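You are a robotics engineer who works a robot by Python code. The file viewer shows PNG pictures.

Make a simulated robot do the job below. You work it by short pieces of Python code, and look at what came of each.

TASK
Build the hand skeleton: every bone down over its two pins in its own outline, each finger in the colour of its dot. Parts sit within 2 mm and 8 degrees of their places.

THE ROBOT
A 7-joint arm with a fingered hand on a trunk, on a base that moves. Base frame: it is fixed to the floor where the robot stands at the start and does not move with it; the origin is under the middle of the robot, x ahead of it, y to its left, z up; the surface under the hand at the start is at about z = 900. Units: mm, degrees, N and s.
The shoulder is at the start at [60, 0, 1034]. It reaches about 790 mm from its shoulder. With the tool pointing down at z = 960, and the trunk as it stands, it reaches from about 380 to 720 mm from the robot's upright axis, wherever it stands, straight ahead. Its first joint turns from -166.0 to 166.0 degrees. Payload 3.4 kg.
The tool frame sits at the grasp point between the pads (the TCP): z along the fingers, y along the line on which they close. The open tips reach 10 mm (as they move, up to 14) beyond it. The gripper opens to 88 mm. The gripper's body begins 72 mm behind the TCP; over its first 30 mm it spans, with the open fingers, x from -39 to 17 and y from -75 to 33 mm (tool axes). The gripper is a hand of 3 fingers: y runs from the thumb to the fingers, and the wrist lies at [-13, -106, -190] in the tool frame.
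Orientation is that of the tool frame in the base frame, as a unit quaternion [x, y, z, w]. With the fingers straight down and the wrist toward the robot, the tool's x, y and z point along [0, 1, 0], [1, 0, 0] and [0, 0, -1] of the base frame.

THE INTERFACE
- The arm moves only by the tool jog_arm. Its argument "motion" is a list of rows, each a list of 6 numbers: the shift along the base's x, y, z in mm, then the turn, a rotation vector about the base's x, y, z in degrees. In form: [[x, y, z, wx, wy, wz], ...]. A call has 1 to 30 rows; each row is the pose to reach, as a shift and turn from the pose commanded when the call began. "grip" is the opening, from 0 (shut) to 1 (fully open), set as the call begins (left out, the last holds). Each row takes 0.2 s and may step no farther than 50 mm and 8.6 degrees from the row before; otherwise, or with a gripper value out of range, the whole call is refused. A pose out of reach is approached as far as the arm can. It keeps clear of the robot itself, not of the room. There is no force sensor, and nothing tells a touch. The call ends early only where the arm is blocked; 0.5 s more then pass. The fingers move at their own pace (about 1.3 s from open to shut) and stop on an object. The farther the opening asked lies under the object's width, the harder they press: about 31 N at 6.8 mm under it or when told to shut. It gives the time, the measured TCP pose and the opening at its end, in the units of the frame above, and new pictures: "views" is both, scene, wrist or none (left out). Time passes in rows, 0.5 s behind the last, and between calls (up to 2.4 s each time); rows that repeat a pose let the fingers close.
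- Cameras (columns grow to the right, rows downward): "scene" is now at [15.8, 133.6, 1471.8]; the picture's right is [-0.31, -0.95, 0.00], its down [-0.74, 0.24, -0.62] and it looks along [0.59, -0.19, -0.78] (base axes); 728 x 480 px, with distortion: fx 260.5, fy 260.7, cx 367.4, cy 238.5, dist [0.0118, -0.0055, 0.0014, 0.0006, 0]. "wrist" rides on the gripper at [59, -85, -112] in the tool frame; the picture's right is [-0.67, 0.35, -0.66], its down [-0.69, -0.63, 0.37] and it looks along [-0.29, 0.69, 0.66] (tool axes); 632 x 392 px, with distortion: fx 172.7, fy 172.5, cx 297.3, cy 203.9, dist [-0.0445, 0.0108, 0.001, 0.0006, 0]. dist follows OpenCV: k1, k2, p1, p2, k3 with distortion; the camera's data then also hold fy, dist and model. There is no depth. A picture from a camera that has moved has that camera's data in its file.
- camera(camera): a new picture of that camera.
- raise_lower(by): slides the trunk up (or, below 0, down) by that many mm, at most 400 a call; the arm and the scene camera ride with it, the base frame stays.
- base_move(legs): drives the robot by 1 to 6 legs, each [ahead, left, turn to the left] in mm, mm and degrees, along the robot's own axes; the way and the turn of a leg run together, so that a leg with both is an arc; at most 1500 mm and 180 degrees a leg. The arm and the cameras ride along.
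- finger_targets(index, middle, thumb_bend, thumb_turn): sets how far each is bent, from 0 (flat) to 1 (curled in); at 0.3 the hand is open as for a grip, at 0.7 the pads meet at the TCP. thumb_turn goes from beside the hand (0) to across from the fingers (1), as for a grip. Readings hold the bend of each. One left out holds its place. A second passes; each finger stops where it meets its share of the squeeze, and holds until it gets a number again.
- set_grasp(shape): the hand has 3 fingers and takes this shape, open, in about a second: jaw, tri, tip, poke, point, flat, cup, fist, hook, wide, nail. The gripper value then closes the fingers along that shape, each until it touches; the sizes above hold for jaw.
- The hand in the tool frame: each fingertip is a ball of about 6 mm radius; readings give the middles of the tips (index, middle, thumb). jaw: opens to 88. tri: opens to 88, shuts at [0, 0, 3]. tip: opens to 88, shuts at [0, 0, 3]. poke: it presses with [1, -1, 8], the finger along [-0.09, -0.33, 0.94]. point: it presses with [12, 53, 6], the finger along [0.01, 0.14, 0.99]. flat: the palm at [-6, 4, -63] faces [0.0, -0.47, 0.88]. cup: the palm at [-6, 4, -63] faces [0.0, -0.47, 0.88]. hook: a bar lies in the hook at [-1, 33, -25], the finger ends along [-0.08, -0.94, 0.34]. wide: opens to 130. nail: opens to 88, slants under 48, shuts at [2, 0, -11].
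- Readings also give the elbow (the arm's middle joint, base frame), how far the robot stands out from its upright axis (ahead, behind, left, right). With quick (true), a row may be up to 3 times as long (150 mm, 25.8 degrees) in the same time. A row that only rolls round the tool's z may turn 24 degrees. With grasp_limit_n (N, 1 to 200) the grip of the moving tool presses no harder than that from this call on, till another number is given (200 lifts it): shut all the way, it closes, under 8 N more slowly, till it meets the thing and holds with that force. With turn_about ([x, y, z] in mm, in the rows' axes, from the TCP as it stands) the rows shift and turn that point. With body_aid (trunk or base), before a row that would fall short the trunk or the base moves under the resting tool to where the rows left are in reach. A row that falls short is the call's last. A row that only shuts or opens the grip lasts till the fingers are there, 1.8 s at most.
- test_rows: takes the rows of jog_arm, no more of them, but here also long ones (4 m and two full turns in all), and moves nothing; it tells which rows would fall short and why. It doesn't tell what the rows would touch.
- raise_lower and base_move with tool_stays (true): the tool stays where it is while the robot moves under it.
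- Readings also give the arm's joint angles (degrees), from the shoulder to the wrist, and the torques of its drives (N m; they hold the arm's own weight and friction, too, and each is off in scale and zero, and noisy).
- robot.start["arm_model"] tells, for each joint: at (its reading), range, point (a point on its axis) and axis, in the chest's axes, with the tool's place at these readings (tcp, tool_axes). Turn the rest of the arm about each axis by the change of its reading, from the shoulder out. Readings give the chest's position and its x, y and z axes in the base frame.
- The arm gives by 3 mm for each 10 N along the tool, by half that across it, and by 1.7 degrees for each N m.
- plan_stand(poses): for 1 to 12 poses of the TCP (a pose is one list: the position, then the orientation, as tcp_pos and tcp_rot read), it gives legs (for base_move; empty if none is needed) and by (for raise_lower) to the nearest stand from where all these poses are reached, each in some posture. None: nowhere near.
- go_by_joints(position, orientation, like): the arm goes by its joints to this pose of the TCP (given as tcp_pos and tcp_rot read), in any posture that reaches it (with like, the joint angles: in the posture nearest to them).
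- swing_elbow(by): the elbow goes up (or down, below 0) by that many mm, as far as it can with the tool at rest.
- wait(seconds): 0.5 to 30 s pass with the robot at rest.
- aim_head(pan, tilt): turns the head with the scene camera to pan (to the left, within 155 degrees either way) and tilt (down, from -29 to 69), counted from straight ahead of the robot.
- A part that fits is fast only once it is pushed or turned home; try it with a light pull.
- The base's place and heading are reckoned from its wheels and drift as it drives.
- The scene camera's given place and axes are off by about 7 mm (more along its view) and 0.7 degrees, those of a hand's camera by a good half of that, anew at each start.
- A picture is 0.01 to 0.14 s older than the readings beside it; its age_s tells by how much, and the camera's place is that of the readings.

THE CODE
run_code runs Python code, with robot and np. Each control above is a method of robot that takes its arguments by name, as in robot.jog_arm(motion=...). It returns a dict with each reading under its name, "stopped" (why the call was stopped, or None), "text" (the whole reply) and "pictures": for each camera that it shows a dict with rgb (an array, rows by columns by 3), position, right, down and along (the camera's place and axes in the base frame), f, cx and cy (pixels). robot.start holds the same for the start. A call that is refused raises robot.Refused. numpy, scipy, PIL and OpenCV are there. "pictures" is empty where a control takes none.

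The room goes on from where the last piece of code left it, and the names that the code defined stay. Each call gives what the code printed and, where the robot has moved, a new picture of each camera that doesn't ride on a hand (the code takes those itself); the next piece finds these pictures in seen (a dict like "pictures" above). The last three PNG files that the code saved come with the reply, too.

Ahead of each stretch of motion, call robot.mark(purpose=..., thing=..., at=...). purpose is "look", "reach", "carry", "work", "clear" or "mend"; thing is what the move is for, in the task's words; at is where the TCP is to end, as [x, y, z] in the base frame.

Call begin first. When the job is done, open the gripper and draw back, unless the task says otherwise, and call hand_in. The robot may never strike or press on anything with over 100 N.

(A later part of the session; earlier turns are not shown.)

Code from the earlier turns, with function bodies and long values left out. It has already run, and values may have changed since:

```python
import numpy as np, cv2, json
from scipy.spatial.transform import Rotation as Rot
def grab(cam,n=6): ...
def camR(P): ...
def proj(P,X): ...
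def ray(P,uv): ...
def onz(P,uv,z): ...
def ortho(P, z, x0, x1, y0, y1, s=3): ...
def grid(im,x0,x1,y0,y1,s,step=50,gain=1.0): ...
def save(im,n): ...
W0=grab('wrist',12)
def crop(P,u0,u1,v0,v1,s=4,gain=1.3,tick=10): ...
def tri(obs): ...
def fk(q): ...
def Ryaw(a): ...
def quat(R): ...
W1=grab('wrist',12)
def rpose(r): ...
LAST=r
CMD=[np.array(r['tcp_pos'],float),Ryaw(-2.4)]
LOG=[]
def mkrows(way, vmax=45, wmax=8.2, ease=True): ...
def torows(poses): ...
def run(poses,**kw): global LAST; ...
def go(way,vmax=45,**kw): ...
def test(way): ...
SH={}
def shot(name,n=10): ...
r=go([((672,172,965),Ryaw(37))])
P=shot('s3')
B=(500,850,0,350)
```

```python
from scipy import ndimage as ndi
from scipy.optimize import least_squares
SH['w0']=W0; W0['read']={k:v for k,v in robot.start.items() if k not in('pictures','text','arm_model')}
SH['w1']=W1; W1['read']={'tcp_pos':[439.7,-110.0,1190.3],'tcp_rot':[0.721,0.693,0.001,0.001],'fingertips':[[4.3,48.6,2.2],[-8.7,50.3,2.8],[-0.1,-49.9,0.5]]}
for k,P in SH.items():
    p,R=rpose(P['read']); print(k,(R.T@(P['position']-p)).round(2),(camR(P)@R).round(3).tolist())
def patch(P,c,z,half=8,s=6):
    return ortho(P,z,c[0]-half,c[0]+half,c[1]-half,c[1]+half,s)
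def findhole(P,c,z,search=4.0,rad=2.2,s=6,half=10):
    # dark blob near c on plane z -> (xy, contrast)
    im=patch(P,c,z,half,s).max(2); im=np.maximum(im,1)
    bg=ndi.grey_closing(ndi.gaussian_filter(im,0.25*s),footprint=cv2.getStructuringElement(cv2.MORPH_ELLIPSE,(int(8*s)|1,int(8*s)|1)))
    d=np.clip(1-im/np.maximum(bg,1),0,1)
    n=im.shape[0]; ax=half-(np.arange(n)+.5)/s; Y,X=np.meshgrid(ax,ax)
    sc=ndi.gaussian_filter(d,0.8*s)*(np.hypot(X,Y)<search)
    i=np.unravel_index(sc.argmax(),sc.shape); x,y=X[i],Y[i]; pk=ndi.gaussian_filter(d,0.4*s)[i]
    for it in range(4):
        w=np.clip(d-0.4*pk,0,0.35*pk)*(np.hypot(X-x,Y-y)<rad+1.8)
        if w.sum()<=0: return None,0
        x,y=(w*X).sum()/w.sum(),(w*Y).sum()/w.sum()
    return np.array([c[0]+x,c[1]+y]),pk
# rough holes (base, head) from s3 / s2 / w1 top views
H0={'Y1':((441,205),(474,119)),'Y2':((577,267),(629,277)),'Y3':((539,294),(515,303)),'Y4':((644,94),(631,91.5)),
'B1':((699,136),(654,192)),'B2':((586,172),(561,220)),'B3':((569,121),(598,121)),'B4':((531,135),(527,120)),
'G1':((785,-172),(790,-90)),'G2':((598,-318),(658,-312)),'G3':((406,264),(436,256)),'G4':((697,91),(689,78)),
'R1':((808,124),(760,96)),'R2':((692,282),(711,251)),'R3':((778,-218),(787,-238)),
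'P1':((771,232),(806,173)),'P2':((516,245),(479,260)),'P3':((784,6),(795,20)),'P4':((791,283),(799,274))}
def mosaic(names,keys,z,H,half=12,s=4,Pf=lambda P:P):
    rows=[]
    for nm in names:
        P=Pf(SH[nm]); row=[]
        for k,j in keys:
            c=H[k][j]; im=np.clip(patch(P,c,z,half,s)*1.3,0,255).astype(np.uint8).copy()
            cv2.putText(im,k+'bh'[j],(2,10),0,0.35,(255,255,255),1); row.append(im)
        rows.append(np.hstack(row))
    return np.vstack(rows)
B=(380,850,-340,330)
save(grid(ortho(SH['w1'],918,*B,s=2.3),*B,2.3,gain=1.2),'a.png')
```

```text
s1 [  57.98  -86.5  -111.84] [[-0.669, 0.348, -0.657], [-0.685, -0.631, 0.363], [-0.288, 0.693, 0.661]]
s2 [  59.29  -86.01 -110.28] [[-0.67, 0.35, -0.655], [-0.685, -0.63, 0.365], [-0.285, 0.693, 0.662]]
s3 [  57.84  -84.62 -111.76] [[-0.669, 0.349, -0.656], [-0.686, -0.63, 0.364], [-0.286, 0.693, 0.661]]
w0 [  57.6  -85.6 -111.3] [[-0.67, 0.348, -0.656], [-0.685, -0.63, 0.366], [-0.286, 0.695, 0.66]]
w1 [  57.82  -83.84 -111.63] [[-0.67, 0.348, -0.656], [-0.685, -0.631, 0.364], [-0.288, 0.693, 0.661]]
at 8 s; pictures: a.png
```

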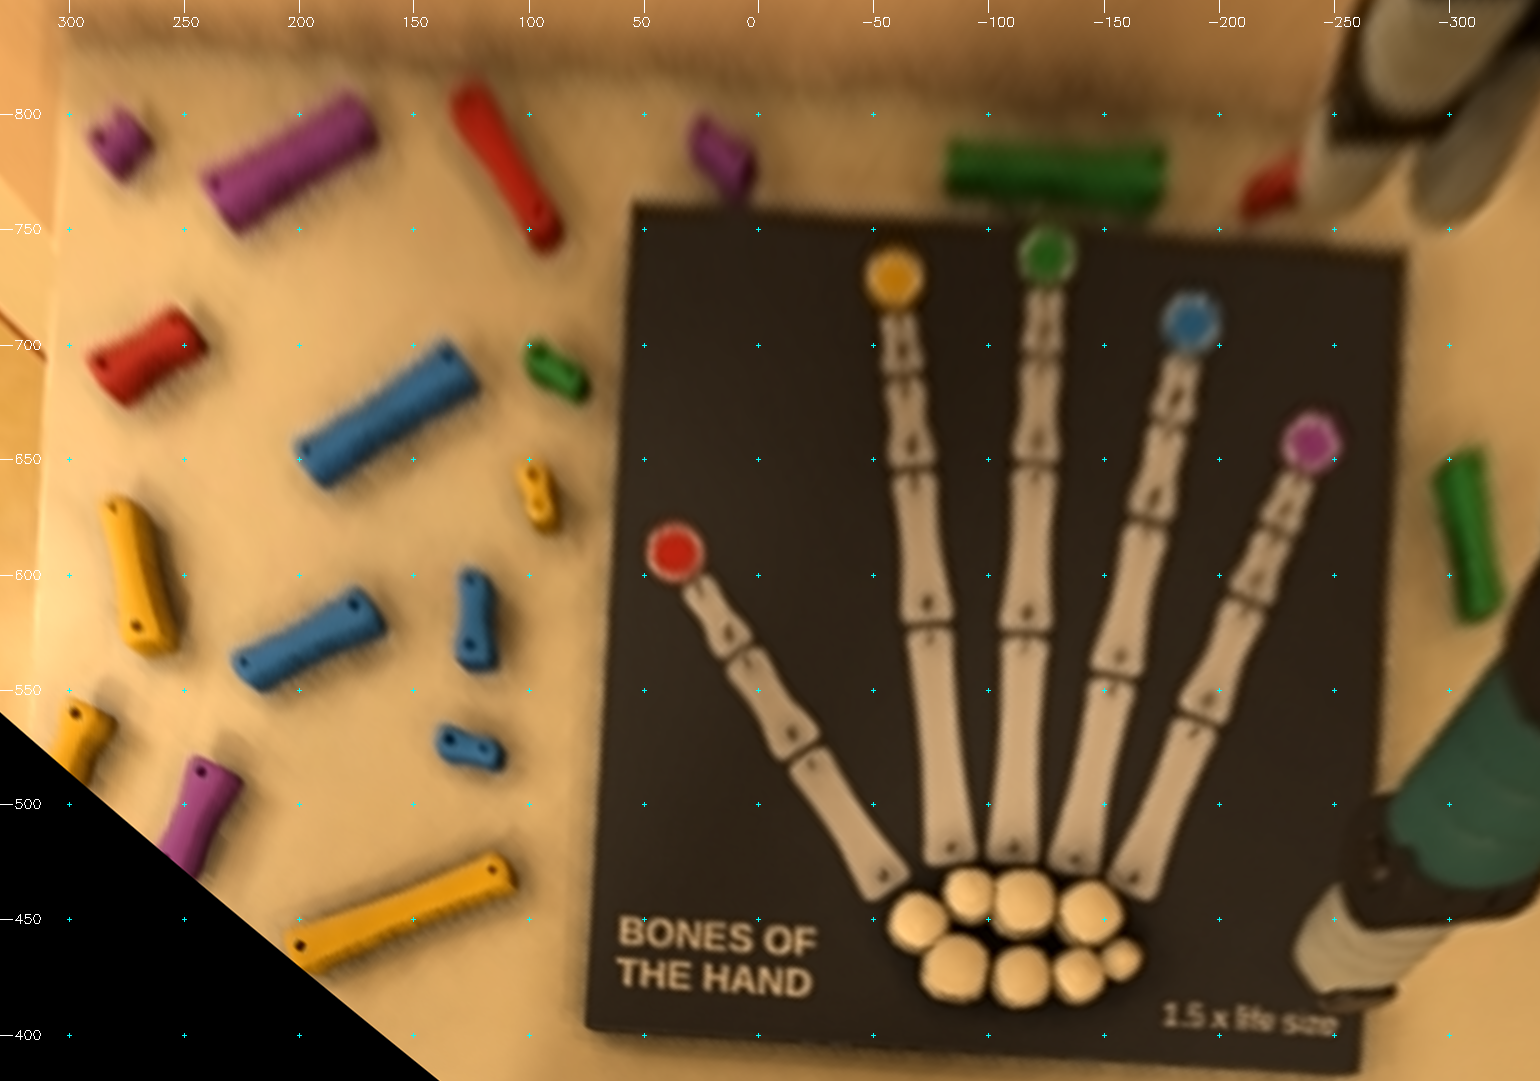

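```python
def finddot(P,c,z,s=5):
    half=20; c=np.array(c,float)
    for it in range(3):
        im=patch(P,c,z,half,s); g=im.max(2)
        pts=[]
        for a in np.linspace(0,2*np.pi,48,endpoint=False):
            rr=np.arange(9,15.6,0.1); xs=rr*np.cos(a); ys=rr*np.sin(a)
            v=ndi.map_coordinates(g,[(half-xs)*s-.5,(half-ys)*s-.5],order=1)
            dv=np.gradient(ndi.gaussian_filter1d(v,2)); i=dv.argmin()
            if 2<i<len(rr)-3: pts.append((xs[i],ys[i]))
        pts=np.array(pts)
        f=least_squares(lambda q:np.hypot(pts[:,0]-q[0],pts[:,1]-q[1])-q[2],[0,0,12],loss='cauchy',f_scale=0.2)
        c=c+f.x[:2]
    return c,f.x[2]
MAN={'s1':(910,3.2,820,120,{'G4b':(52,375),'G4h':(97,400),'R1h':(46,167),'P3h':(288,48),'P3b':(338,80),'G1h':(660,85),'G1b':(945,98),'dR':(241,663),'dY':(562,263),'dG':(787,229),'dB':(997,329)}),
's2':(910,3.6,850,120,{'G4b':(65,541),'G4h':(115,569),'R1h':(58,312),'P3h':(331,177),'P3b':(383,217),'G1h':(747,218),'dY':(637,427),'dG':(889,390),'dP':(1321,698)}),
's3':(915,3.6,850,350,{'P4b':(240,211),'P4h':(273,183),'P1b':(426,284),'P1h':(636,159),'P3h':(1188,196),'P3b':(1242,236),'R2b':(244,568),'R2h':(355,498),'B1h':(569,706),'G4b':(932,551),'G4h':(979,579),'Y4b':(922,741),'Y4h':(930,790),'Y2h':(261,796),'Y2b':(298,983),'B2b':(642,949),'B2h':(468,1039),'B3h':(824,907),'B3b':(824,1010),'Y3b':(200,1120)}),
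'w1':(918,2.3,850,330,{'P1b':(216,184),'R2b':(102,363),'B1b':(447,355),'B1h':(305,450),'R1h':(540,210),'G4b':(541,352),'Y4b':(534,475),'Y4h':(539,502),'Y2h':(112,507),'Y2b':(136,626),'B2b':(353,604),'B2h':(244,662),'B3h':(470,580),'B3b':(469,645),'B4b':(450,740),'B4h':(484,748),'Y3b':(76,713),'P2b':(202,772),'Y1b':(300,945),'Y1h':(492,870),'dR':(675,552),'dY':(894,277),'dG':(1046,254),'dB':(1191,322),'dP':(1311,443)}),
'w0':(910,2.2,900,370,{'B1b':(510,428),'B1h':(372,520),'Y2h':(180,576),'Y2b':(201,690),'B2b':(416,671),'B2h':(306,726),'B3h':(528,645),'B3b':(528,711),'B4b':(510,804),'B4h':(544,812),'Y3b':(143,776),'Y3h':(121,829),'P2b':(265,834),'P2h':(229,918),'Y1b':(361,1004),'Y1h':(552,931),'dR':(727,616),'dY':(943,351),'dG':(1093,328),'dB':(1234,397),'dP':(1352,514)})}
OBS=[]
for v,(z,s,x1,y1,d) in MAN.items():
    for k,(c,r_) in d.items():
        c0=np.array([x1-r_/s,y1-c/s]); P=SH[v]
        if k[0]=='d': c1,q=finddot(P,c0,z)
        else: c1,q=findhole(P,c0,z,search=2.5)
        if np.linalg.norm(c1-c0)>1.5 or q<0.15: print(v,k,(c1-c0).round(1),round(q,2))
        OBS.append((v,k,proj(P,np.r_[c1,z])))
def corrP(P,he,dv=np.zeros(6),intr=None):
    # he: hand-eye correction in the camera frame; dv: world-frame correction of this view
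    Q=dict(P); R=camR(P); C=P['position']+R.T@he[:3]; R=Rot.from_rotvec(np.radians(he[3:6])).as_matrix()@R
    R=R@Rot.from_rotvec(np.radians(dv[3:6])).as_matrix().T; C=C+dv[:3]
    Q['position']=C; Q['right'],Q['down'],Q['along']=R
    if intr is not None:
        Q['f']=P['f']*(1+intr[0]/100); Q['fy']=P['fy']*(1+intr[1]/100); Q['cx']=P['cx']+intr[2]; Q['cy']=P['cy']+intr[3]
        Q['dist']=np.array(P['dist'])+np.r_[intr[4]/100,intr[5]/100,0,0,0]
    return Q
views=list(MAN); names=sorted({k for v,k,u in OBS if sum(k==kk for _,kk,_ in OBS)>=2})
X0={k:onz(SH[v],u,915)[0] for v,k,u in OBS}
def unpack(x):
    he=x[:6]; dv={v:x[6+6*i:12+6*i] for i,v in enumerate(views)}; o=6+6*len(views)
    return he,dv,{k:x[o+3*i:o+3+3*i] for i,k in enumerate(names)}
def res(x):
    he,dv,X=unpack(x); Q={v:corrP(SH[v],he,dv[v]) for v in views}; r=[he[:3]/4,he[3:]/0.5]
    for v in views: r+=[dv[v][:3]/((3,3,.6) if v=='w0' else .6),dv[v][3:]/((.1,.1,.3) if v=='w0' else .1)]
    zd=[X[k][2] for k in names if k[0]=='d']; r.append((np.array(zd)-np.mean(zd))/0.1)
    for v,k,u in OBS:
        if k in X: r.append((proj(Q[v],X[k])-u)/0.2)
    return np.concatenate(r)
x0=np.r_[np.zeros(6+6*len(views)),np.concatenate([X0[k] for k in names])]
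f=least_squares(res,x0,loss='soft_l1'); he,dv,X=unpack(f.x)
sd=np.sqrt(np.diag(np.linalg.inv(f.jac.T@f.jac)))
print('he',he.round(2),sd[:6].round(2)); [print(v,dv[v].round(2)) for v in views]
for k in names: print(k,X[k].round(1),[(v,(proj(corrP(SH[v],he,dv[v]),X[k])-u).round(1).tolist()) for v,kk,u in OBS if kk==k])
```

```text
w1 R1h [ 0.9 -1.3] 0.04
w1 Y4h [-1.   0.2] 0.1
w1 B3h [ 1.4 -0.7] 0.34
w1 B4h [ 2.3 -1.3] 0.26
w0 Y2h [0.9 0.3] 0.12
w0 B3h [-0.4 -2.7] 0.32
he [ 0.92 -4.5   3.49  0.26  0.18  0.26] [3.52 3.37 4.02 0.19 0.18 0.21]
s1 [ 0.68  0.38 -0.05 -0.02 -0.05 -0.05]
s2 [-0.46 -0.67  0.23  0.    0.01  0.1 ]
s3 [ 0.05  0.4  -0.    0.05  0.03 -0.04]
w1 [-0.19 -0.31  0.1  -0.02  0.03 -0.  ]
w0 [ 1.17  1.96 -0.29 -0.02  0.03  0.13]
B1b [700.7 136.1 912.9] [('w1', [-0.0, 0.0]), ('w0', [0.0, -0.0])]
B1h [655.8 195.5 916.5] [('s3', [0.1, 0.0]), ('w1', [-0.1, 0.4]), ('w0', [-0.1, -0.1])]
B2b [588.9 175.6 917.2] [('s3', [0.0, 0.0]), ('w1', [-0.0, -0.0]), ('w0', [-0.0, 0.0])]
B2h [564.5 223.4 916.9] [('s3', [-0.0, -0.1]), ('w1', [0.1, -0.0]), ('w0', [-0.0, 0.1])]
B3b [572.3 125.5 916.5] [('s3', [-0.1, -0.0]), ('w1', [0.1, -0.0]), ('w0', [0.2, -0.0])]
B3h [601.  125.  914.7] [('s3', [0.2, 0.0]), ('w1', [-0.3, 0.5]), ('w0', [-0.4, -0.1])]
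B4b [531.4 134.6 916.3] [('w1', [0.1, 0.0]), ('w0', [-0.1, -0.0])]
B4h [529.4 118.7 916. ] [('w1', [-0.3, -0.0]), ('w0', [0.5, 0.0])]
G1h [786.8 -86.6 915.2] [('s1', [-0.1, -0.1]), ('s2', [0.1, 0.1])]
G4b [699.6  95.4 915.3] [('s1', [0.2, 0.2]), ('s2', [-0.2, -0.0]), ('s3', [0.1, -0.2]), ('w1', [0.1, -0.0])]
G4h [692.4  82.  915.3] [('s1', [-0.4, -0.1]), ('s2', [0.2, 0.0]), ('s3', [-0.0, 0.1])]
P1b [769.8 234.5 917.2] [('s3', [-0.0, 0.0]), ('w1', [0.0, -0.1])]
P2b [517.  242.9 915.6] [('w1', [-0.0, -0.0]), ('w0', [0.0, 0.0])]
P3b [786.    9.9 915.8] [('s1', [-0.3, -0.1]), ('s2', [0.2, 0.1]), ('s3', [-0.0, 0.0])]
P3h [797.   24.4 915.4] [('s1', [0.2, 0.0]), ('s2', [-0.1, -0.1]), ('s3', [-0.0, -0.0])]
R1h [758.6  93.9 917.7] [('s1', [0.4, -0.0]), ('s2', [-0.1, 0.0]), ('w1', [-0.3, -0.1])]
R2b [693.8 285.1 915.7] [('s3', [0.0, 0.0]), ('w1', [-0.0, 0.0])]
Y1b [441.2 199.6 916.5] [('w1', [-0.0, -0.0]), ('w0', [0.0, 0.0])]
Y1h [474.3 115.9 916.9] [('w1', [0.1, 0.0]), ('w0', [-0.1, -0.0])]
Y2b [579.7 270.1 916.3] [('s3', [-0.0, -0.1]), ('w1', [0.0, -0.0]), ('w0', [0.0, 0.1])]
Y2h [631.1 280.2 916.1] [('s3', [0.0, -0.0]), ('w1', [0.0, 0.1]), ('w0', [-0.0, -0.1])]
Y3b [542.1 297.2 916. ] [('s3', [-0.0, 0.1]), ('w1', [-0.1, -0.1]), ('w0', [0.1, -0.0])]
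Y4b [646.6  98.4 915.9] [('s3', [-0.0, 0.0]), ('w1', [0.1, -0.1])]
Y4h [633.3  96.  916. ] [('s3', [-0.0, -0.0]), ('w1', [0.1, -0.0])]
dB [ 709.5 -186.9  919. ] [('s1', [0.1, 0.0]), ('w1', [-0.1, 0.0]), ('w0', [-0.1, -0.1])]
dG [ 738.5 -124.6  919. ] [('s1', [-0.1, -0.0]), ('s2', [0.1, 0.0]), ('w1', [-0.0, 0.1]), ('w0', [-0.1, -0.0])]
dP [ 658.1 -238.9  919. ] [('s2', [-0.0, -0.0]), ('w1', [0.1, 0.1]), ('w0', [-0.0, 0.0])]
dR [610.8  36.  919. ] [('s1', [-0.0, -0.0]), ('w1', [0.1, -0.1]), ('w0', [-0.0, 0.1])]
dY [728.3 -58.6 919. ] [('s1', [-0.1, -0.0]), ('s2', [0.0, 0.0]), ('w1', [0.0, -0.0]), ('w0', [0.2, 0.1])]
at 8 s; pictures: none, as the robot has not moved
```

```python
# nominal mount from all shots
CT=np.mean([rpose(P['read'])[1].T@(P['position']-rpose(P['read'])[0]) for P in SH.values()],0); print(CT)
M=np.mean([camR(P)@rpose(P['read'])[1] for P in SH.values()],0); U,_,Vt=np.linalg.svd(M); RT=U@Vt; print(RT.round(4))
CT=np.array([58.6,-85.3,-111.7])
def toolcam(P,he,intr=None):
    Q=dict(P); Q['position']=CT.copy(); Q['right'],Q['down'],Q['along']=RT; return corrP(Q,he,intr=intr)
def ballpts(Q,c,r=6):
    d=np.array(c)-Q['position']; L=np.linalg.norm(d); d/=L; a=np.cross(d,[0,0,1.]); a/=np.linalg.norm(a); b=np.cross(d,a)
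    t=np.linspace(0,2*np.pi,40); return proj(Q,np.array(c)+r*(np.outer(np.cos(t),a)+np.outer(np.sin(t),b)))
def draw(im,uv,u0,v0,s,col,closed=True):
    cv2.polylines(im,[np.round((np.asarray(uv)-[u0,v0]+.5)*s*16-8).astype(np.int32)],closed,col,1,cv2.LINE_AA,4)
out=[]
for nm,box in (('s3',(255,345,190,300)),('w1',(235,345,180,330))):
    P=SH[nm]; s=8 if nm=='s3' else 880/150; im=crop(P,*box,s,1.5)
    for h,col in ((np.zeros(6),(255,255,255)),(he,(0,255,0))):
        for c in P['read']['fingertips']: draw(im,ballpts(toolcam(P,h),c),box[0],box[2],s,col)
    out.append(im[:880])
save(np.hstack(out),'a.png')
print(RT.T@he[:3])
```

```text
[  58.10589648  -85.3135321  -111.3614367 ]
[[-0.6695  0.3486 -0.6559]
 [-0.6853 -0.6305  0.3645]
 [-0.2864  0.6935  0.661 ]]
[1.46920463 5.57929341 0.0630527 ]
at 8 s; pictures: a.png
```

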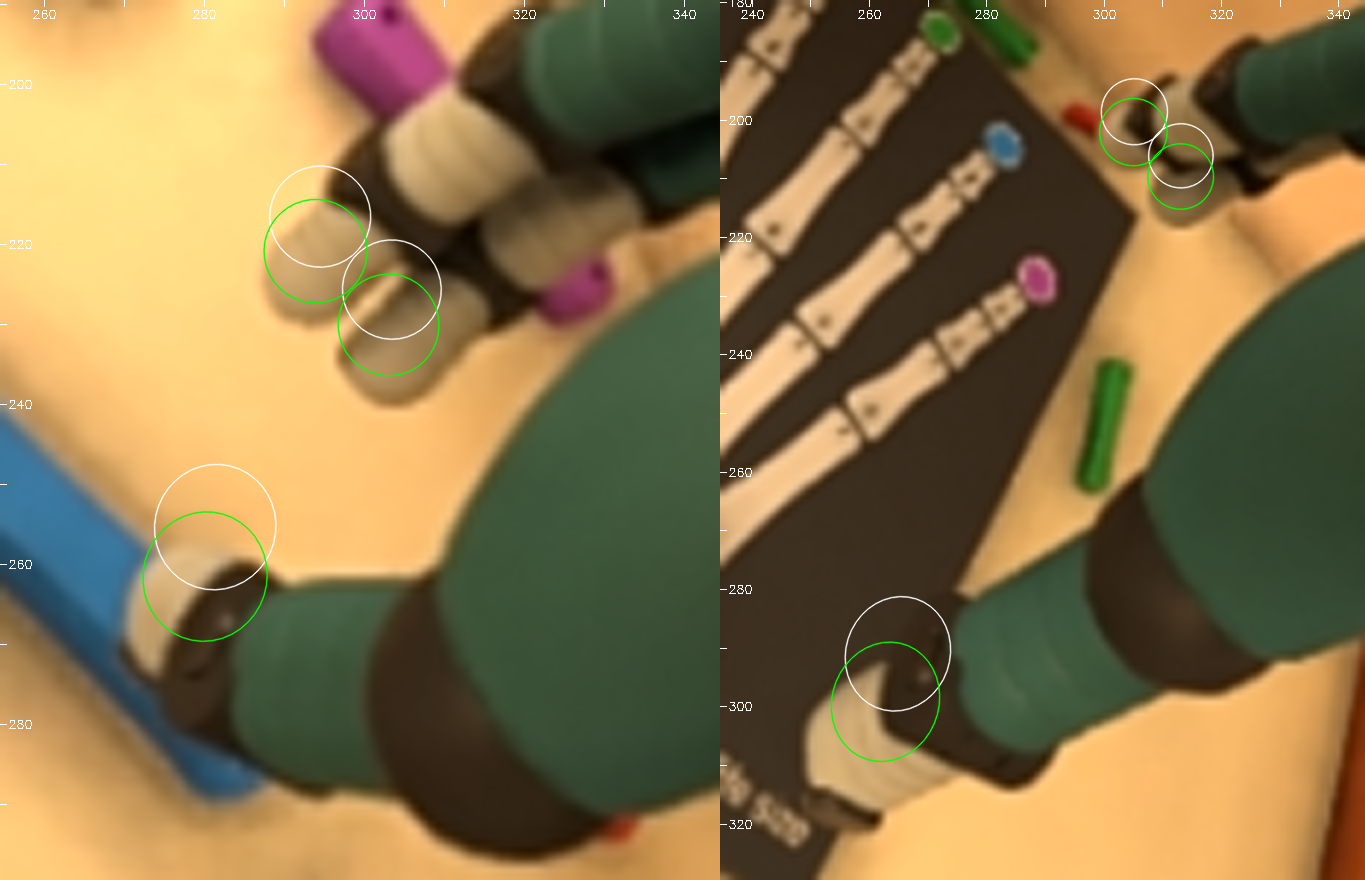

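```python
TIPS=[([5.1,20.0,2.9],(293.8,223.7),.6),([-8.0,19.8,3.0],(303.2,233.5),.6),([0,-20.8,1.6],(277.5,266),1.5),([-8.7,50.3,2.8],(313,212.4),.8),([4.3,48.6,2.2],(304.5,204.5),1),([-0.1,-49.9,0.5],(258.5,307),2)]
OBS=[o for o in OBS if (o[0],o[1]) not in (('w1','R1h'),('w1','B3h'),('w1','B4h'),('w0','B3h'))]
names=sorted({k for v,k,u in OBS if sum(k==kk for _,kk,_ in OBS)>=2})
def res2(x):
    Q=toolcam(SH['s3'],x[:6]); return np.r_[res(x),np.concatenate([(proj(Q,np.array(c))-u)/s for c,u,s in TIPS])]
x0=np.r_[np.zeros(6+6*len(views)),np.concatenate([X0[k] for k in names])]
f=least_squares(res2,x0,loss='soft_l1'); he,dv,X=unpack(f.x)
sd=np.sqrt(np.diag(np.linalg.inv(f.jac.T@f.jac)))
print('he',he.round(2),sd[:6].round(2),'tool',(RT.T@he[:3]).round(2)); [print(v,dv[v].round(2)) for v in views]
print([(proj(toolcam(SH['s3'],he),np.array(c))-u).round(1).tolist() for c,u,s in TIPS])
print({k:X[k].round(1).tolist() for k in names})
QV={v:corrP(SH[v],he,dv[v]) for v in views}
save(crop(SH['s3'],60,330,130,392,5,1.2),'a.png')
save(crop(SH['s2'],40,360,0,340,4,1.5),'b.png')
```

```text
he [ 1.47 -6.5   6.96  0.08  0.3   0.39] [0.53 0.63 2.04 0.13 0.14 0.13] tool [1.47 9.44 1.27]
s1 [ 0.71  0.81 -0.05 -0.01 -0.04  0.01]
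s2 [-0.2  -0.35  0.17  0.02 -0.    0.06]
s3 [ 0.02  0.   -0.19  0.02  0.01 -0.08]
w1 [-0.39 -0.25  0.35  0.    0.05 -0.01]
w0 [ 0.93  1.46 -0.26 -0.03  0.02  0.11]
[[-0.2, 0.3], [-0.3, -0.1], [1.7, 0.2], [0.1, -0.2], [0.4, 0.0], [2.4, -1.5]]
{'B1b': [704.1, 138.3, 911.3], 'B1h': [659.0, 197.8, 914.7], 'B2b': [592.0, 177.5, 915.4], 'B2h': [567.3, 225.4, 915.2], 'B3b': [575.5, 127.3, 914.6], 'B4b': [534.5, 136.1, 914.6], 'G1h': [791.1, -84.6, 913.6], 'G4b': [703.1, 97.7, 913.7], 'G4h': [695.9, 84.3, 913.7], 'P1b': [773.1, 237.3, 915.4], 'P2b': [519.7, 244.8, 913.7], 'P3b': [790.0, 12.3, 914.1], 'P3h': [801.0, 26.8, 913.8], 'R1h': [763.6, 98.2, 914.7], 'R2b': [696.4, 287.4, 914.4], 'Y1b': [443.9, 201.0, 914.7], 'Y1h': [477.4, 117.1, 915.2], 'Y2b': [582.4, 272.2, 914.7], 'Y2h': [633.9, 282.4, 914.5], 'Y3b': [544.6, 299.3, 914.2], 'Y4b': [650.2, 100.4, 914.0], 'Y4h': [636.8, 97.9, 914.1], 'dB': [713.9, -185.3, 917.4], 'dG': [742.8, -122.8, 917.4], 'dP': [662.6, -237.5, 917.4], 'dR': [614.1, 37.5, 917.4], 'dY': [732.3, -56.7, 917.4]}
at 8 s; pictures: a.png, b.png
```

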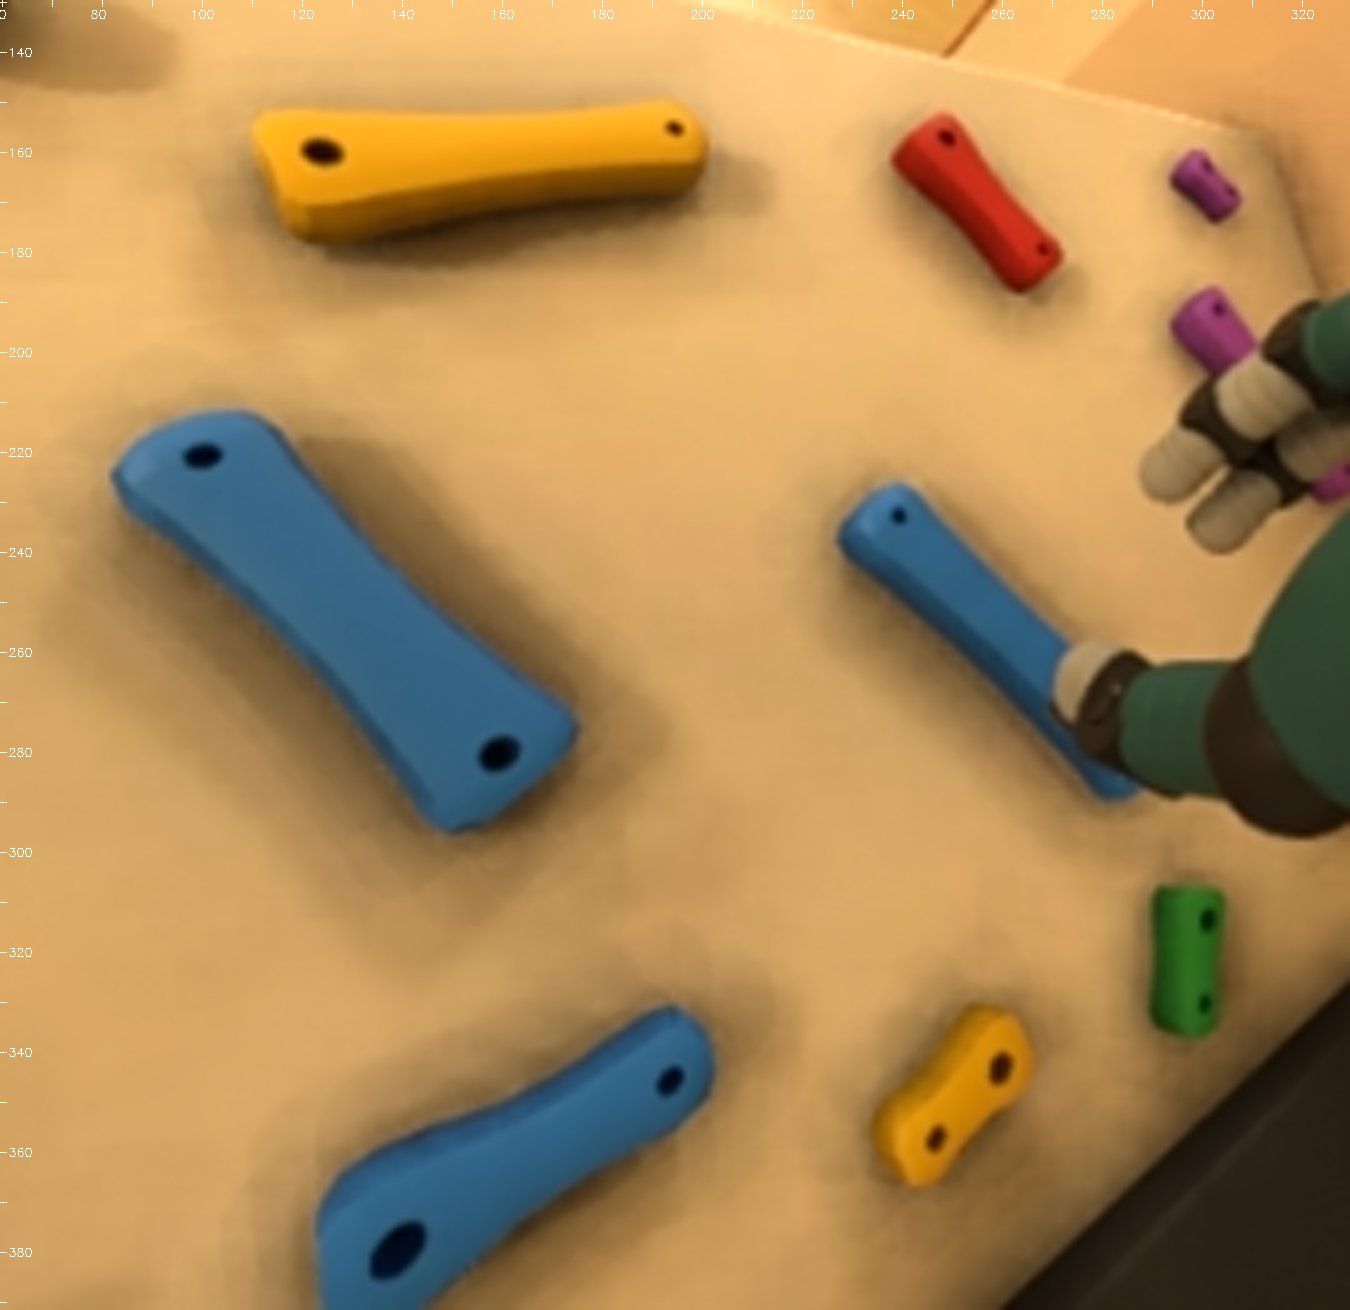

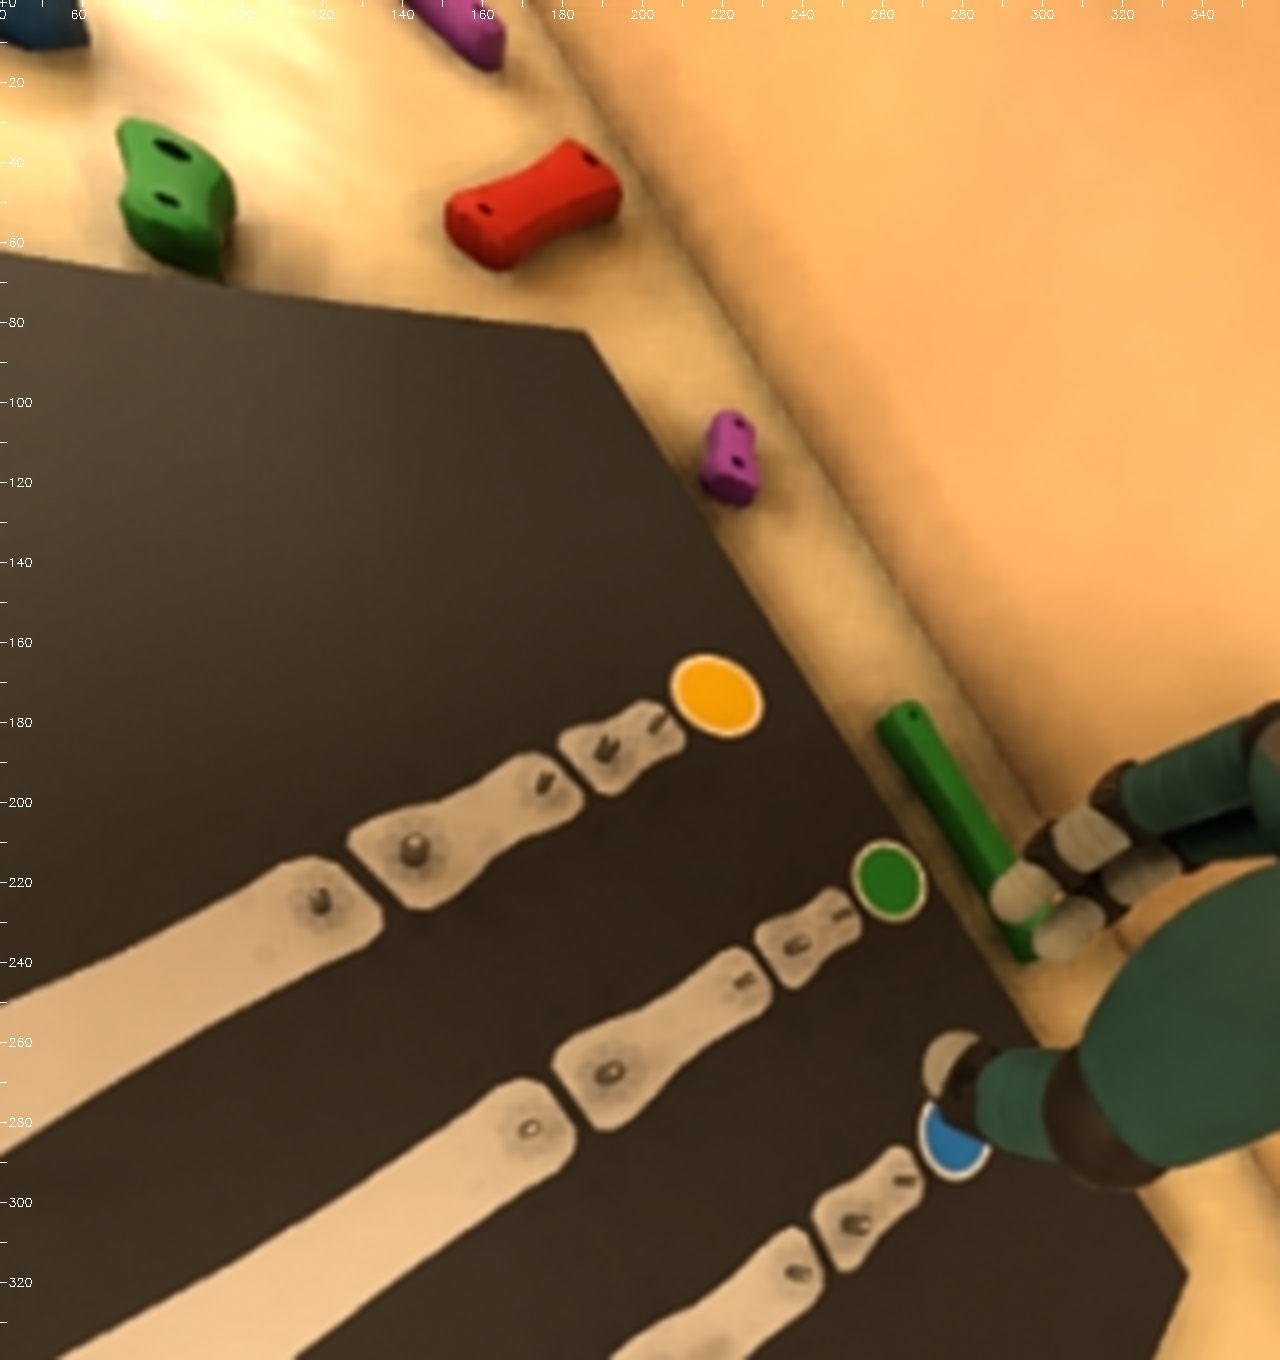

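```python
def edgeline(P,a,b,z,half=6,n=25,sign=0):
    a=np.array(a,float);b=np.array(b,float);d=(b-a)/np.linalg.norm(b-a);nn=np.array([-d[1],d[0]]);out=[]
    g=P['rgb'].mean(2)
    for t in np.linspace(0,1,n):
        c=a+(b-a)*t; s=np.arange(-half,half,0.05); X=np.c_[c+np.outer(s,nn),np.full(len(s),z)]; uv=proj(P,X)
        if uv.min()<1 or uv[:,0].max()>g.shape[1]-2 or uv[:,1].max()>g.shape[0]-2: continue
        v=ndi.map_coordinates(g,[uv[:,1],uv[:,0]],order=3); dv_=np.gradient(ndi.gaussian_filter1d(v,6))
        i=(np.abs(dv_) if sign==0 else sign*dv_).argmax(); out.append(X[i,:2])
    return np.array(out)
zb=X['dG'][2]
e1=edgeline(QV['s2'],(690,65),(755,62),zb); p1=np.polyfit(e1[:,0],e1[:,1],1); print('left top s2',p1,np.polyval(p1,700))
e1=edgeline(QV['s1'],(620,68),(755,62),zb); p1=np.polyfit(e1[:,0],e1[:,1],1); print('left top s1',p1,np.polyval(p1,700))
for z in (897,899,901,903):
    e2=edgeline(QV['s3'],(660,65),(745,61),z,half=10); p2=np.polyfit(e2[:,0],e2[:,1],1); print(z,'left bottom s3',np.polyval(p2,700))
for v in('s1','s2','w1'):
    e=edgeline(QV[v],(761,50),(757,-40),zb,half=8); p=np.polyfit(e[:,1],e[:,0],1); print('back',v,p)
ims=[]
for v in('s1','s2','s3'):
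    B=(740,860,-280,330); ims.append(grid(ortho(QV[v],900,*B,s=2.6),*B,2.6,step=20,gain=1.3))
save(np.vstack(ims),'a.png')
```

```text
left top s2 [-6.95640008e-02  1.09222283e+02] 60.52748270118308
left top s1 [-5.76872619e-02  1.00697761e+02] 60.31667790800093
897 left bottom s3 56.55712931857289
899 left bottom s3 57.8176977051495
901 left bottom s3 59.08602007096138
903 left bottom s3 60.33875306749205
back s1 [5.69915218e-02 7.62486858e+02]
back s2 [5.22159939e-02 7.63082699e+02]
back w1 [5.65411906e-02 7.61787967e+02]
at 8 s; pictures: a.png
```

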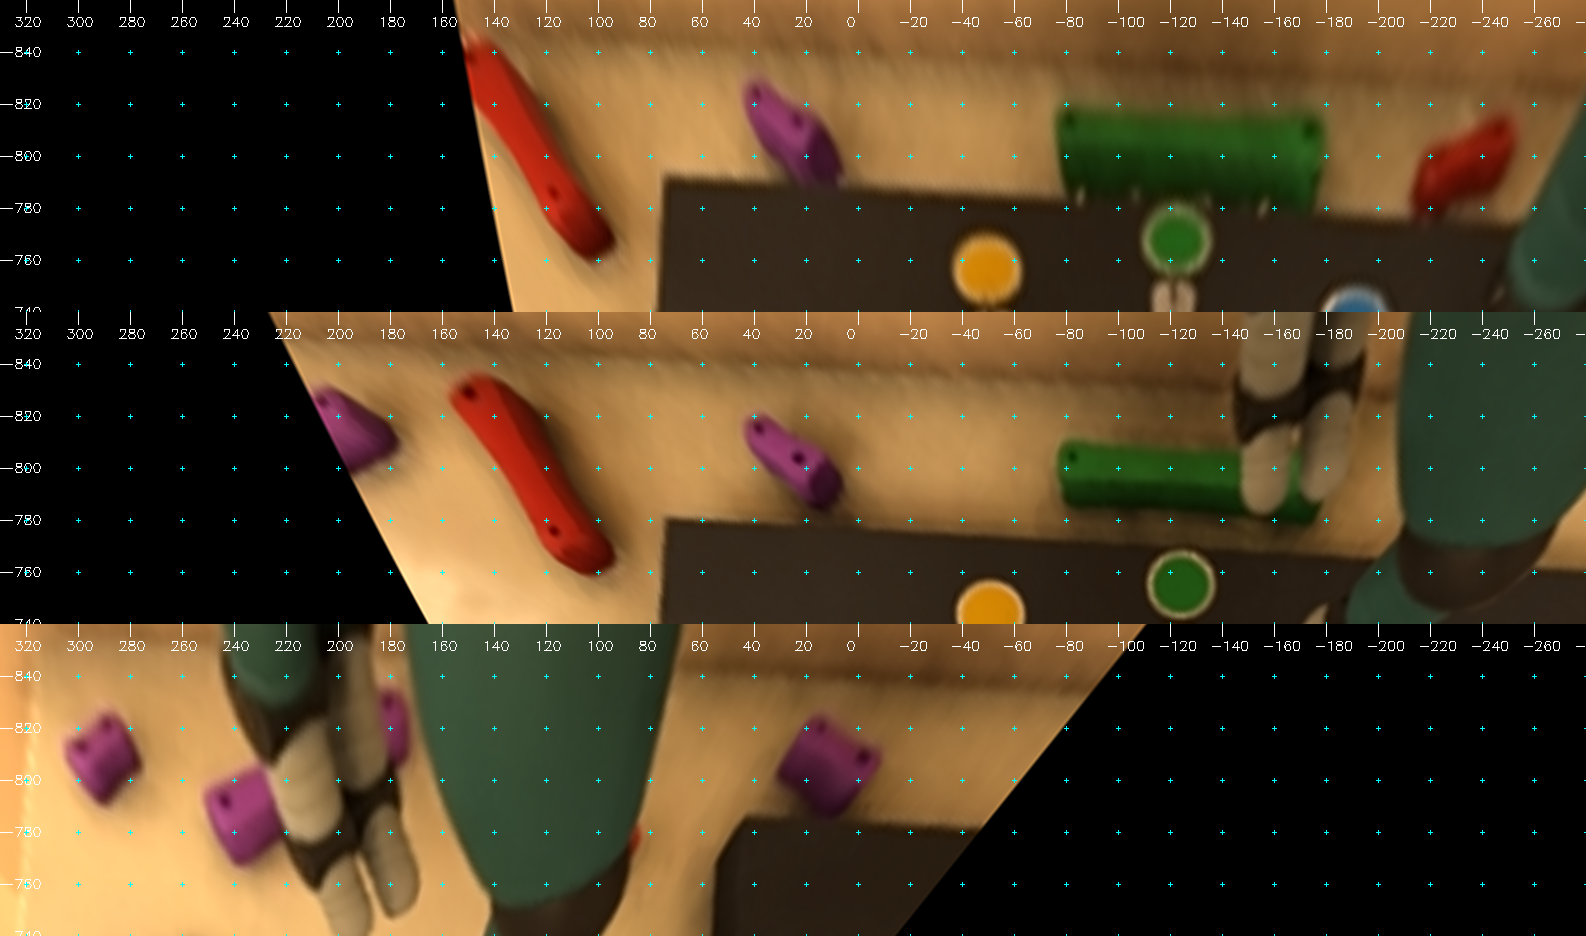

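```python
def chroma(im,col):
    im=im+1; r,g,b=im[...,0],im[...,1],im[...,2]
    return {'B':(b-r),'G':(g-r*0.9),'R':(r*0.55-g),'P':(b+r*0.2-g),'Y':(r*0.45-b)}[col]
import matplotlib; matplotlib.use('Agg'); import matplotlib.pyplot as plt
def support(P,c,d,col,zs=910):
    # silhouette rays in the vertical plane across the bone; returns 2 lines (point, dir) in (u,z)
    nn=np.array([-d[1],d[0]]); s=np.arange(-30,30,0.05); X=np.c_[c+np.outer(s,nn),np.full(len(s),zs)]; uv=proj(P,X)
    im=np.stack([ndi.map_coordinates(P['rgb'][...,i],[uv[:,1],uv[:,0]],order=3) for i in range(3)],-1)
    return s,im,((P['position'][:2]-c)@nn,P['position'][2])
fig,ax=plt.subplots(3,3,figsize=(16,11))
for j,(k,c,d,vs) in enumerate([('B2',(X['B2b']+X['B2h'])[:2]/2,(X['B2h']-X['B2b'])[:2],('s3','w1','w0')),('Y2',(X['Y2b']+X['Y2h'])[:2]/2,(X['Y2h']-X['Y2b'])[:2],('s3','w1','w0')),('B1',(X['B1b']*.3+X['B1h']*.7)[:2],(X['B1h']-X['B1b'])[:2],('s3','w1','w0'))]):
    d=d/np.linalg.norm(d)
    for i,v in enumerate(vs):
        s,im,cam=support(QV[v],c,d,k[0],908)
        for q,cc in enumerate('rgb'): ax[j,i].plot(s,im[:,q],cc)
        ax[j,i].set_title('%s %s slope %.2f'%(k,v,cam[0]/(cam[1]-908))); ax[j,i].grid(); ax[j,i].set_xticks(range(-20,21,2)); ax[j,i].set_xlim(-20,20)
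plt.tight_layout(); plt.savefig('a.png',dpi=90); plt.close()
Q=toolcam(SH['s3'],he)
def onx(Q,uv,x):
    d=ray(Q,uv)[0]; return Q['position']+d*(x-Q['position'][0])/d[0]
for nm,uv,x in (('tip',(293.8,223.7),5.1),('DIP',(302,213),6),('PIP',(324,199),8),('MCP',(360,183),11),('MCP top',(358,175),11),('PIP top',(320,190.5),8),('DIP top',(297,209),6),('thumb tip',(277.5,266),0),('thumb IP',(288,272),0),('thumb MCP',(316,282),0)):
    print(nm,onx(Q,uv,x).round(1))
```

```text
Traceback (most recent call last):
  File "code16", line 5, in <module>
    import matplotlib; matplotlib.use('Agg'); import matplotlib.pyplot as plt
    ^^^^^^^^^^^^^^^^^
ModuleNotFoundError: No module named 'matplotlib'
at 8 s; pictures: none, as the robot has not moved
```

```python
def support(P,c,d,zs=910):
    nn=np.array([-d[1],d[0]]); s=np.arange(-20,20,0.05); ims=[]
    for t in np.arange(-3,3.1,1):
        X_=np.c_[c+d*t+np.outer(s,nn),np.full(len(s),zs)]; uv=proj(P,X_)
        ims.append(np.stack([ndi.map_coordinates(P['rgb'][...,i],[uv[:,1],uv[:,0]],order=3) for i in range(3)],-1))
    return s,np.mean(ims,0),((P['position'][:2]-c)@nn,P['position'][2])
def plot(s,im,title,W=520,H=280):
    o=np.full((H,W,3),255,np.uint8); xs=(s-s[0])/(s[-1]-s[0])*(W-1)
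    for t in range(int(s[0]),int(s[-1])+1,2):
        x=int((t-s[0])/(s[-1]-s[0])*(W-1)); cv2.line(o,(x,0),(x,H),(220,220,220) if t else (100,100,100),1); cv2.putText(o,str(t),(x-8,H-4),0,0.3,(0,0,0),1)
    for q,cc in enumerate(((255,0,0),(0,160,0),(0,0,255))): cv2.polylines(o,[np.c_[xs,H-15-im[:,q]].astype(np.int32)],False,cc,1,cv2.LINE_AA)
    cv2.putText(o,title,(5,15),0,0.5,(0,0,0),1); return o
rows=[]
for j,(k,c,d,vs) in enumerate([('B2',(X['B2b']+X['B2h'])[:2]/2,(X['B2h']-X['B2b'])[:2],('s3','w1','w0')),('Y2',(X['Y2b']+X['Y2h'])[:2]/2,(X['Y2h']-X['Y2b'])[:2],('s3','w1','w0')),('B1',(X['B1b']*.4+X['B1h']*.6)[:2],(X['B1h']-X['B1b'])[:2],('s3','w1','w0')),('G1',np.array([789.3,-120]),np.array([.05,1]),('s2','s1','w1'))]):
    d=d/np.linalg.norm(d); row=[]
    for i,v in enumerate(vs):
        s,im,cam=support(QV[v],c,d,908); row.append(plot(s,im,'%s %s slope %.2f'%(k,v,cam[0]/(cam[1]-908))))
    rows.append(np.hstack(row))
save(np.vstack(rows),'a.png')
Q=toolcam(SH['s3'],he)
def onx(Q,uv,x):
    d=ray(Q,uv)[0]; return Q['position']+d*(x-Q['position'][0])/d[0]
for nm,uv,x in (('tip',(293.8,223.7),5.1),('DIP',(302,213),6),('PIP',(324,199),8),('MCP',(360,183),11),('thumb tip',(277.5,266),0),('thumb IP',(288,272),0),('thumb MCP',(316,282),0)):
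    print(nm,onx(Q,uv,x).round(1))
```

```text
tip [ 5.1 20.3  2.7]
DIP [ 6.  30.8 -4. ]
PIP [  8.   32.4 -32. ]
MCP [ 11.   23.6 -68.1]
thumb tip [  0.  -20.3   4.1]
thumb IP [  0.  -27.3 -13.3]
thumb MCP [  0.  -36.2 -42.6]
at 8 s; pictures: a.png
```

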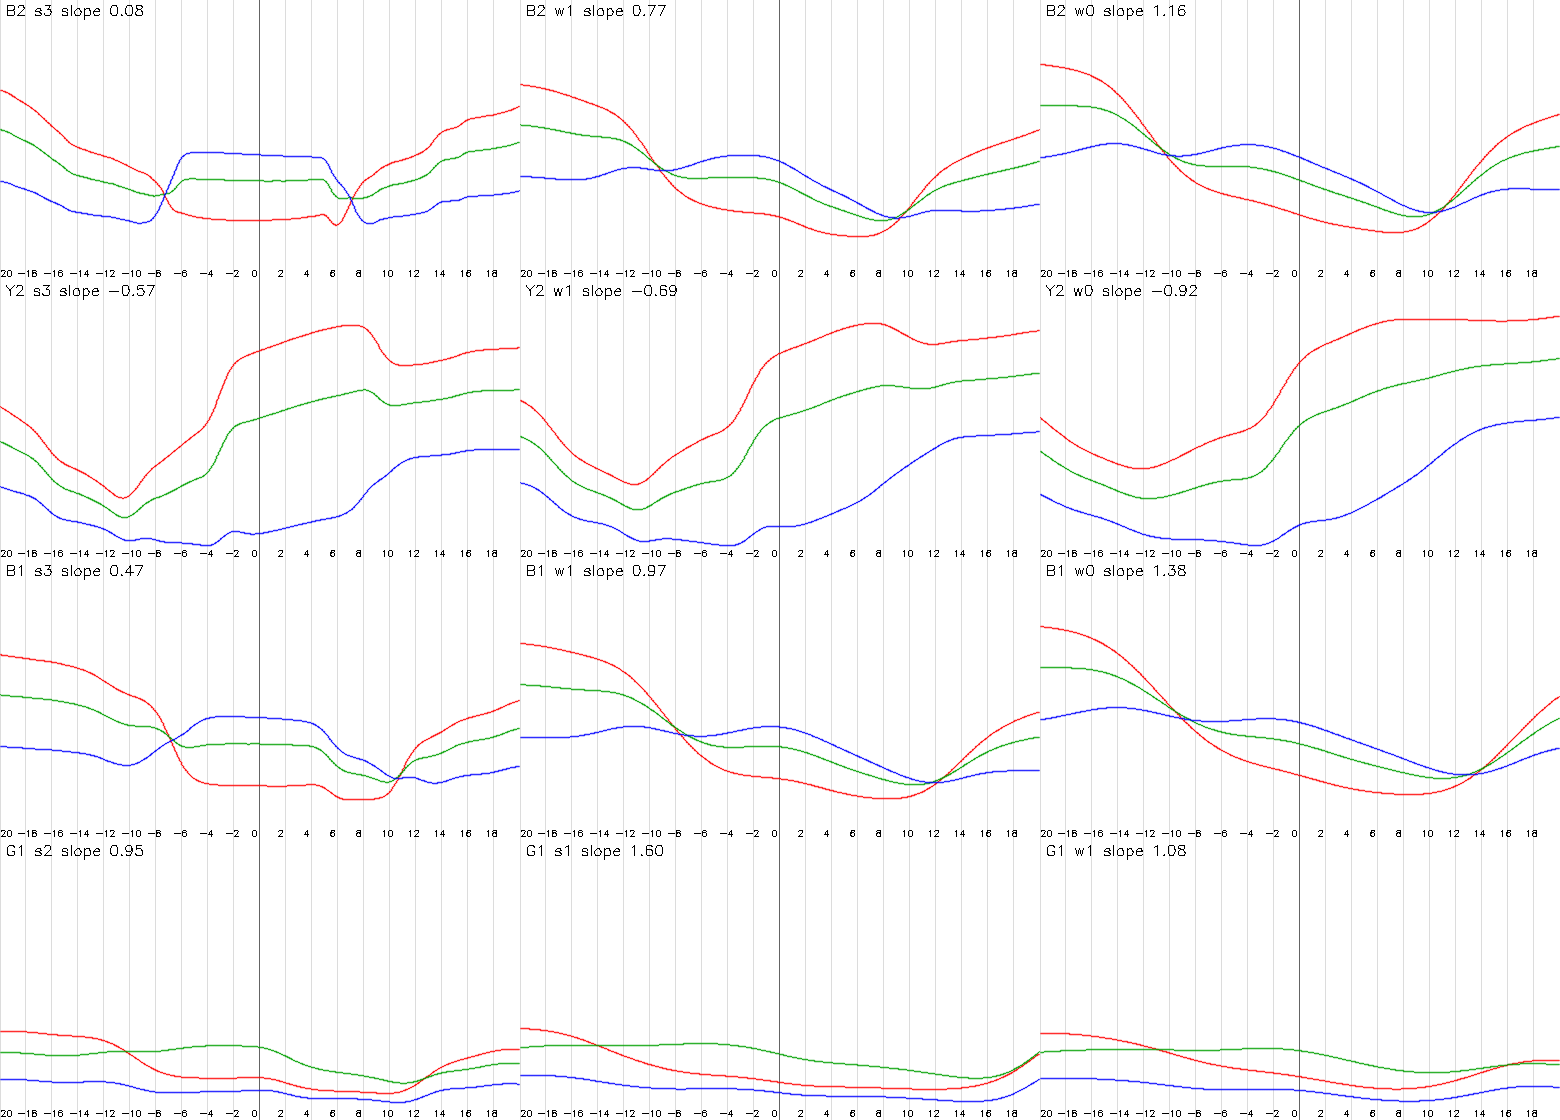

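```python
ZB=zb
B=(440,770,-270,70); s=4
o1=ortho(QV['s1'],ZB,*B,s); o2=ortho(QV['s2'],ZB,*B,s); o3=ortho(QV['w1'],ZB,*B,s)
xs=B[1]-(np.arange(o1.shape[0])+.5)/s; ys=B[3]-(np.arange(o1.shape[1])+.5)/s; YY,XX=np.meshgrid(ys,xs)
comb=np.where((XX>625)[...,None]&(o2.sum(2)>30)[...,None]&~((YY<-165)&(XX>700))[...,None],o2,o1)
comb=np.where(((comb.sum(2)<30)|((YY<-210)&(XX<645)))[...,None],o3,comb)
save(grid(comb,*B,s,step=20,gain=1.3),'a.png')
```

```text
at 8 s; pictures: a.png
```

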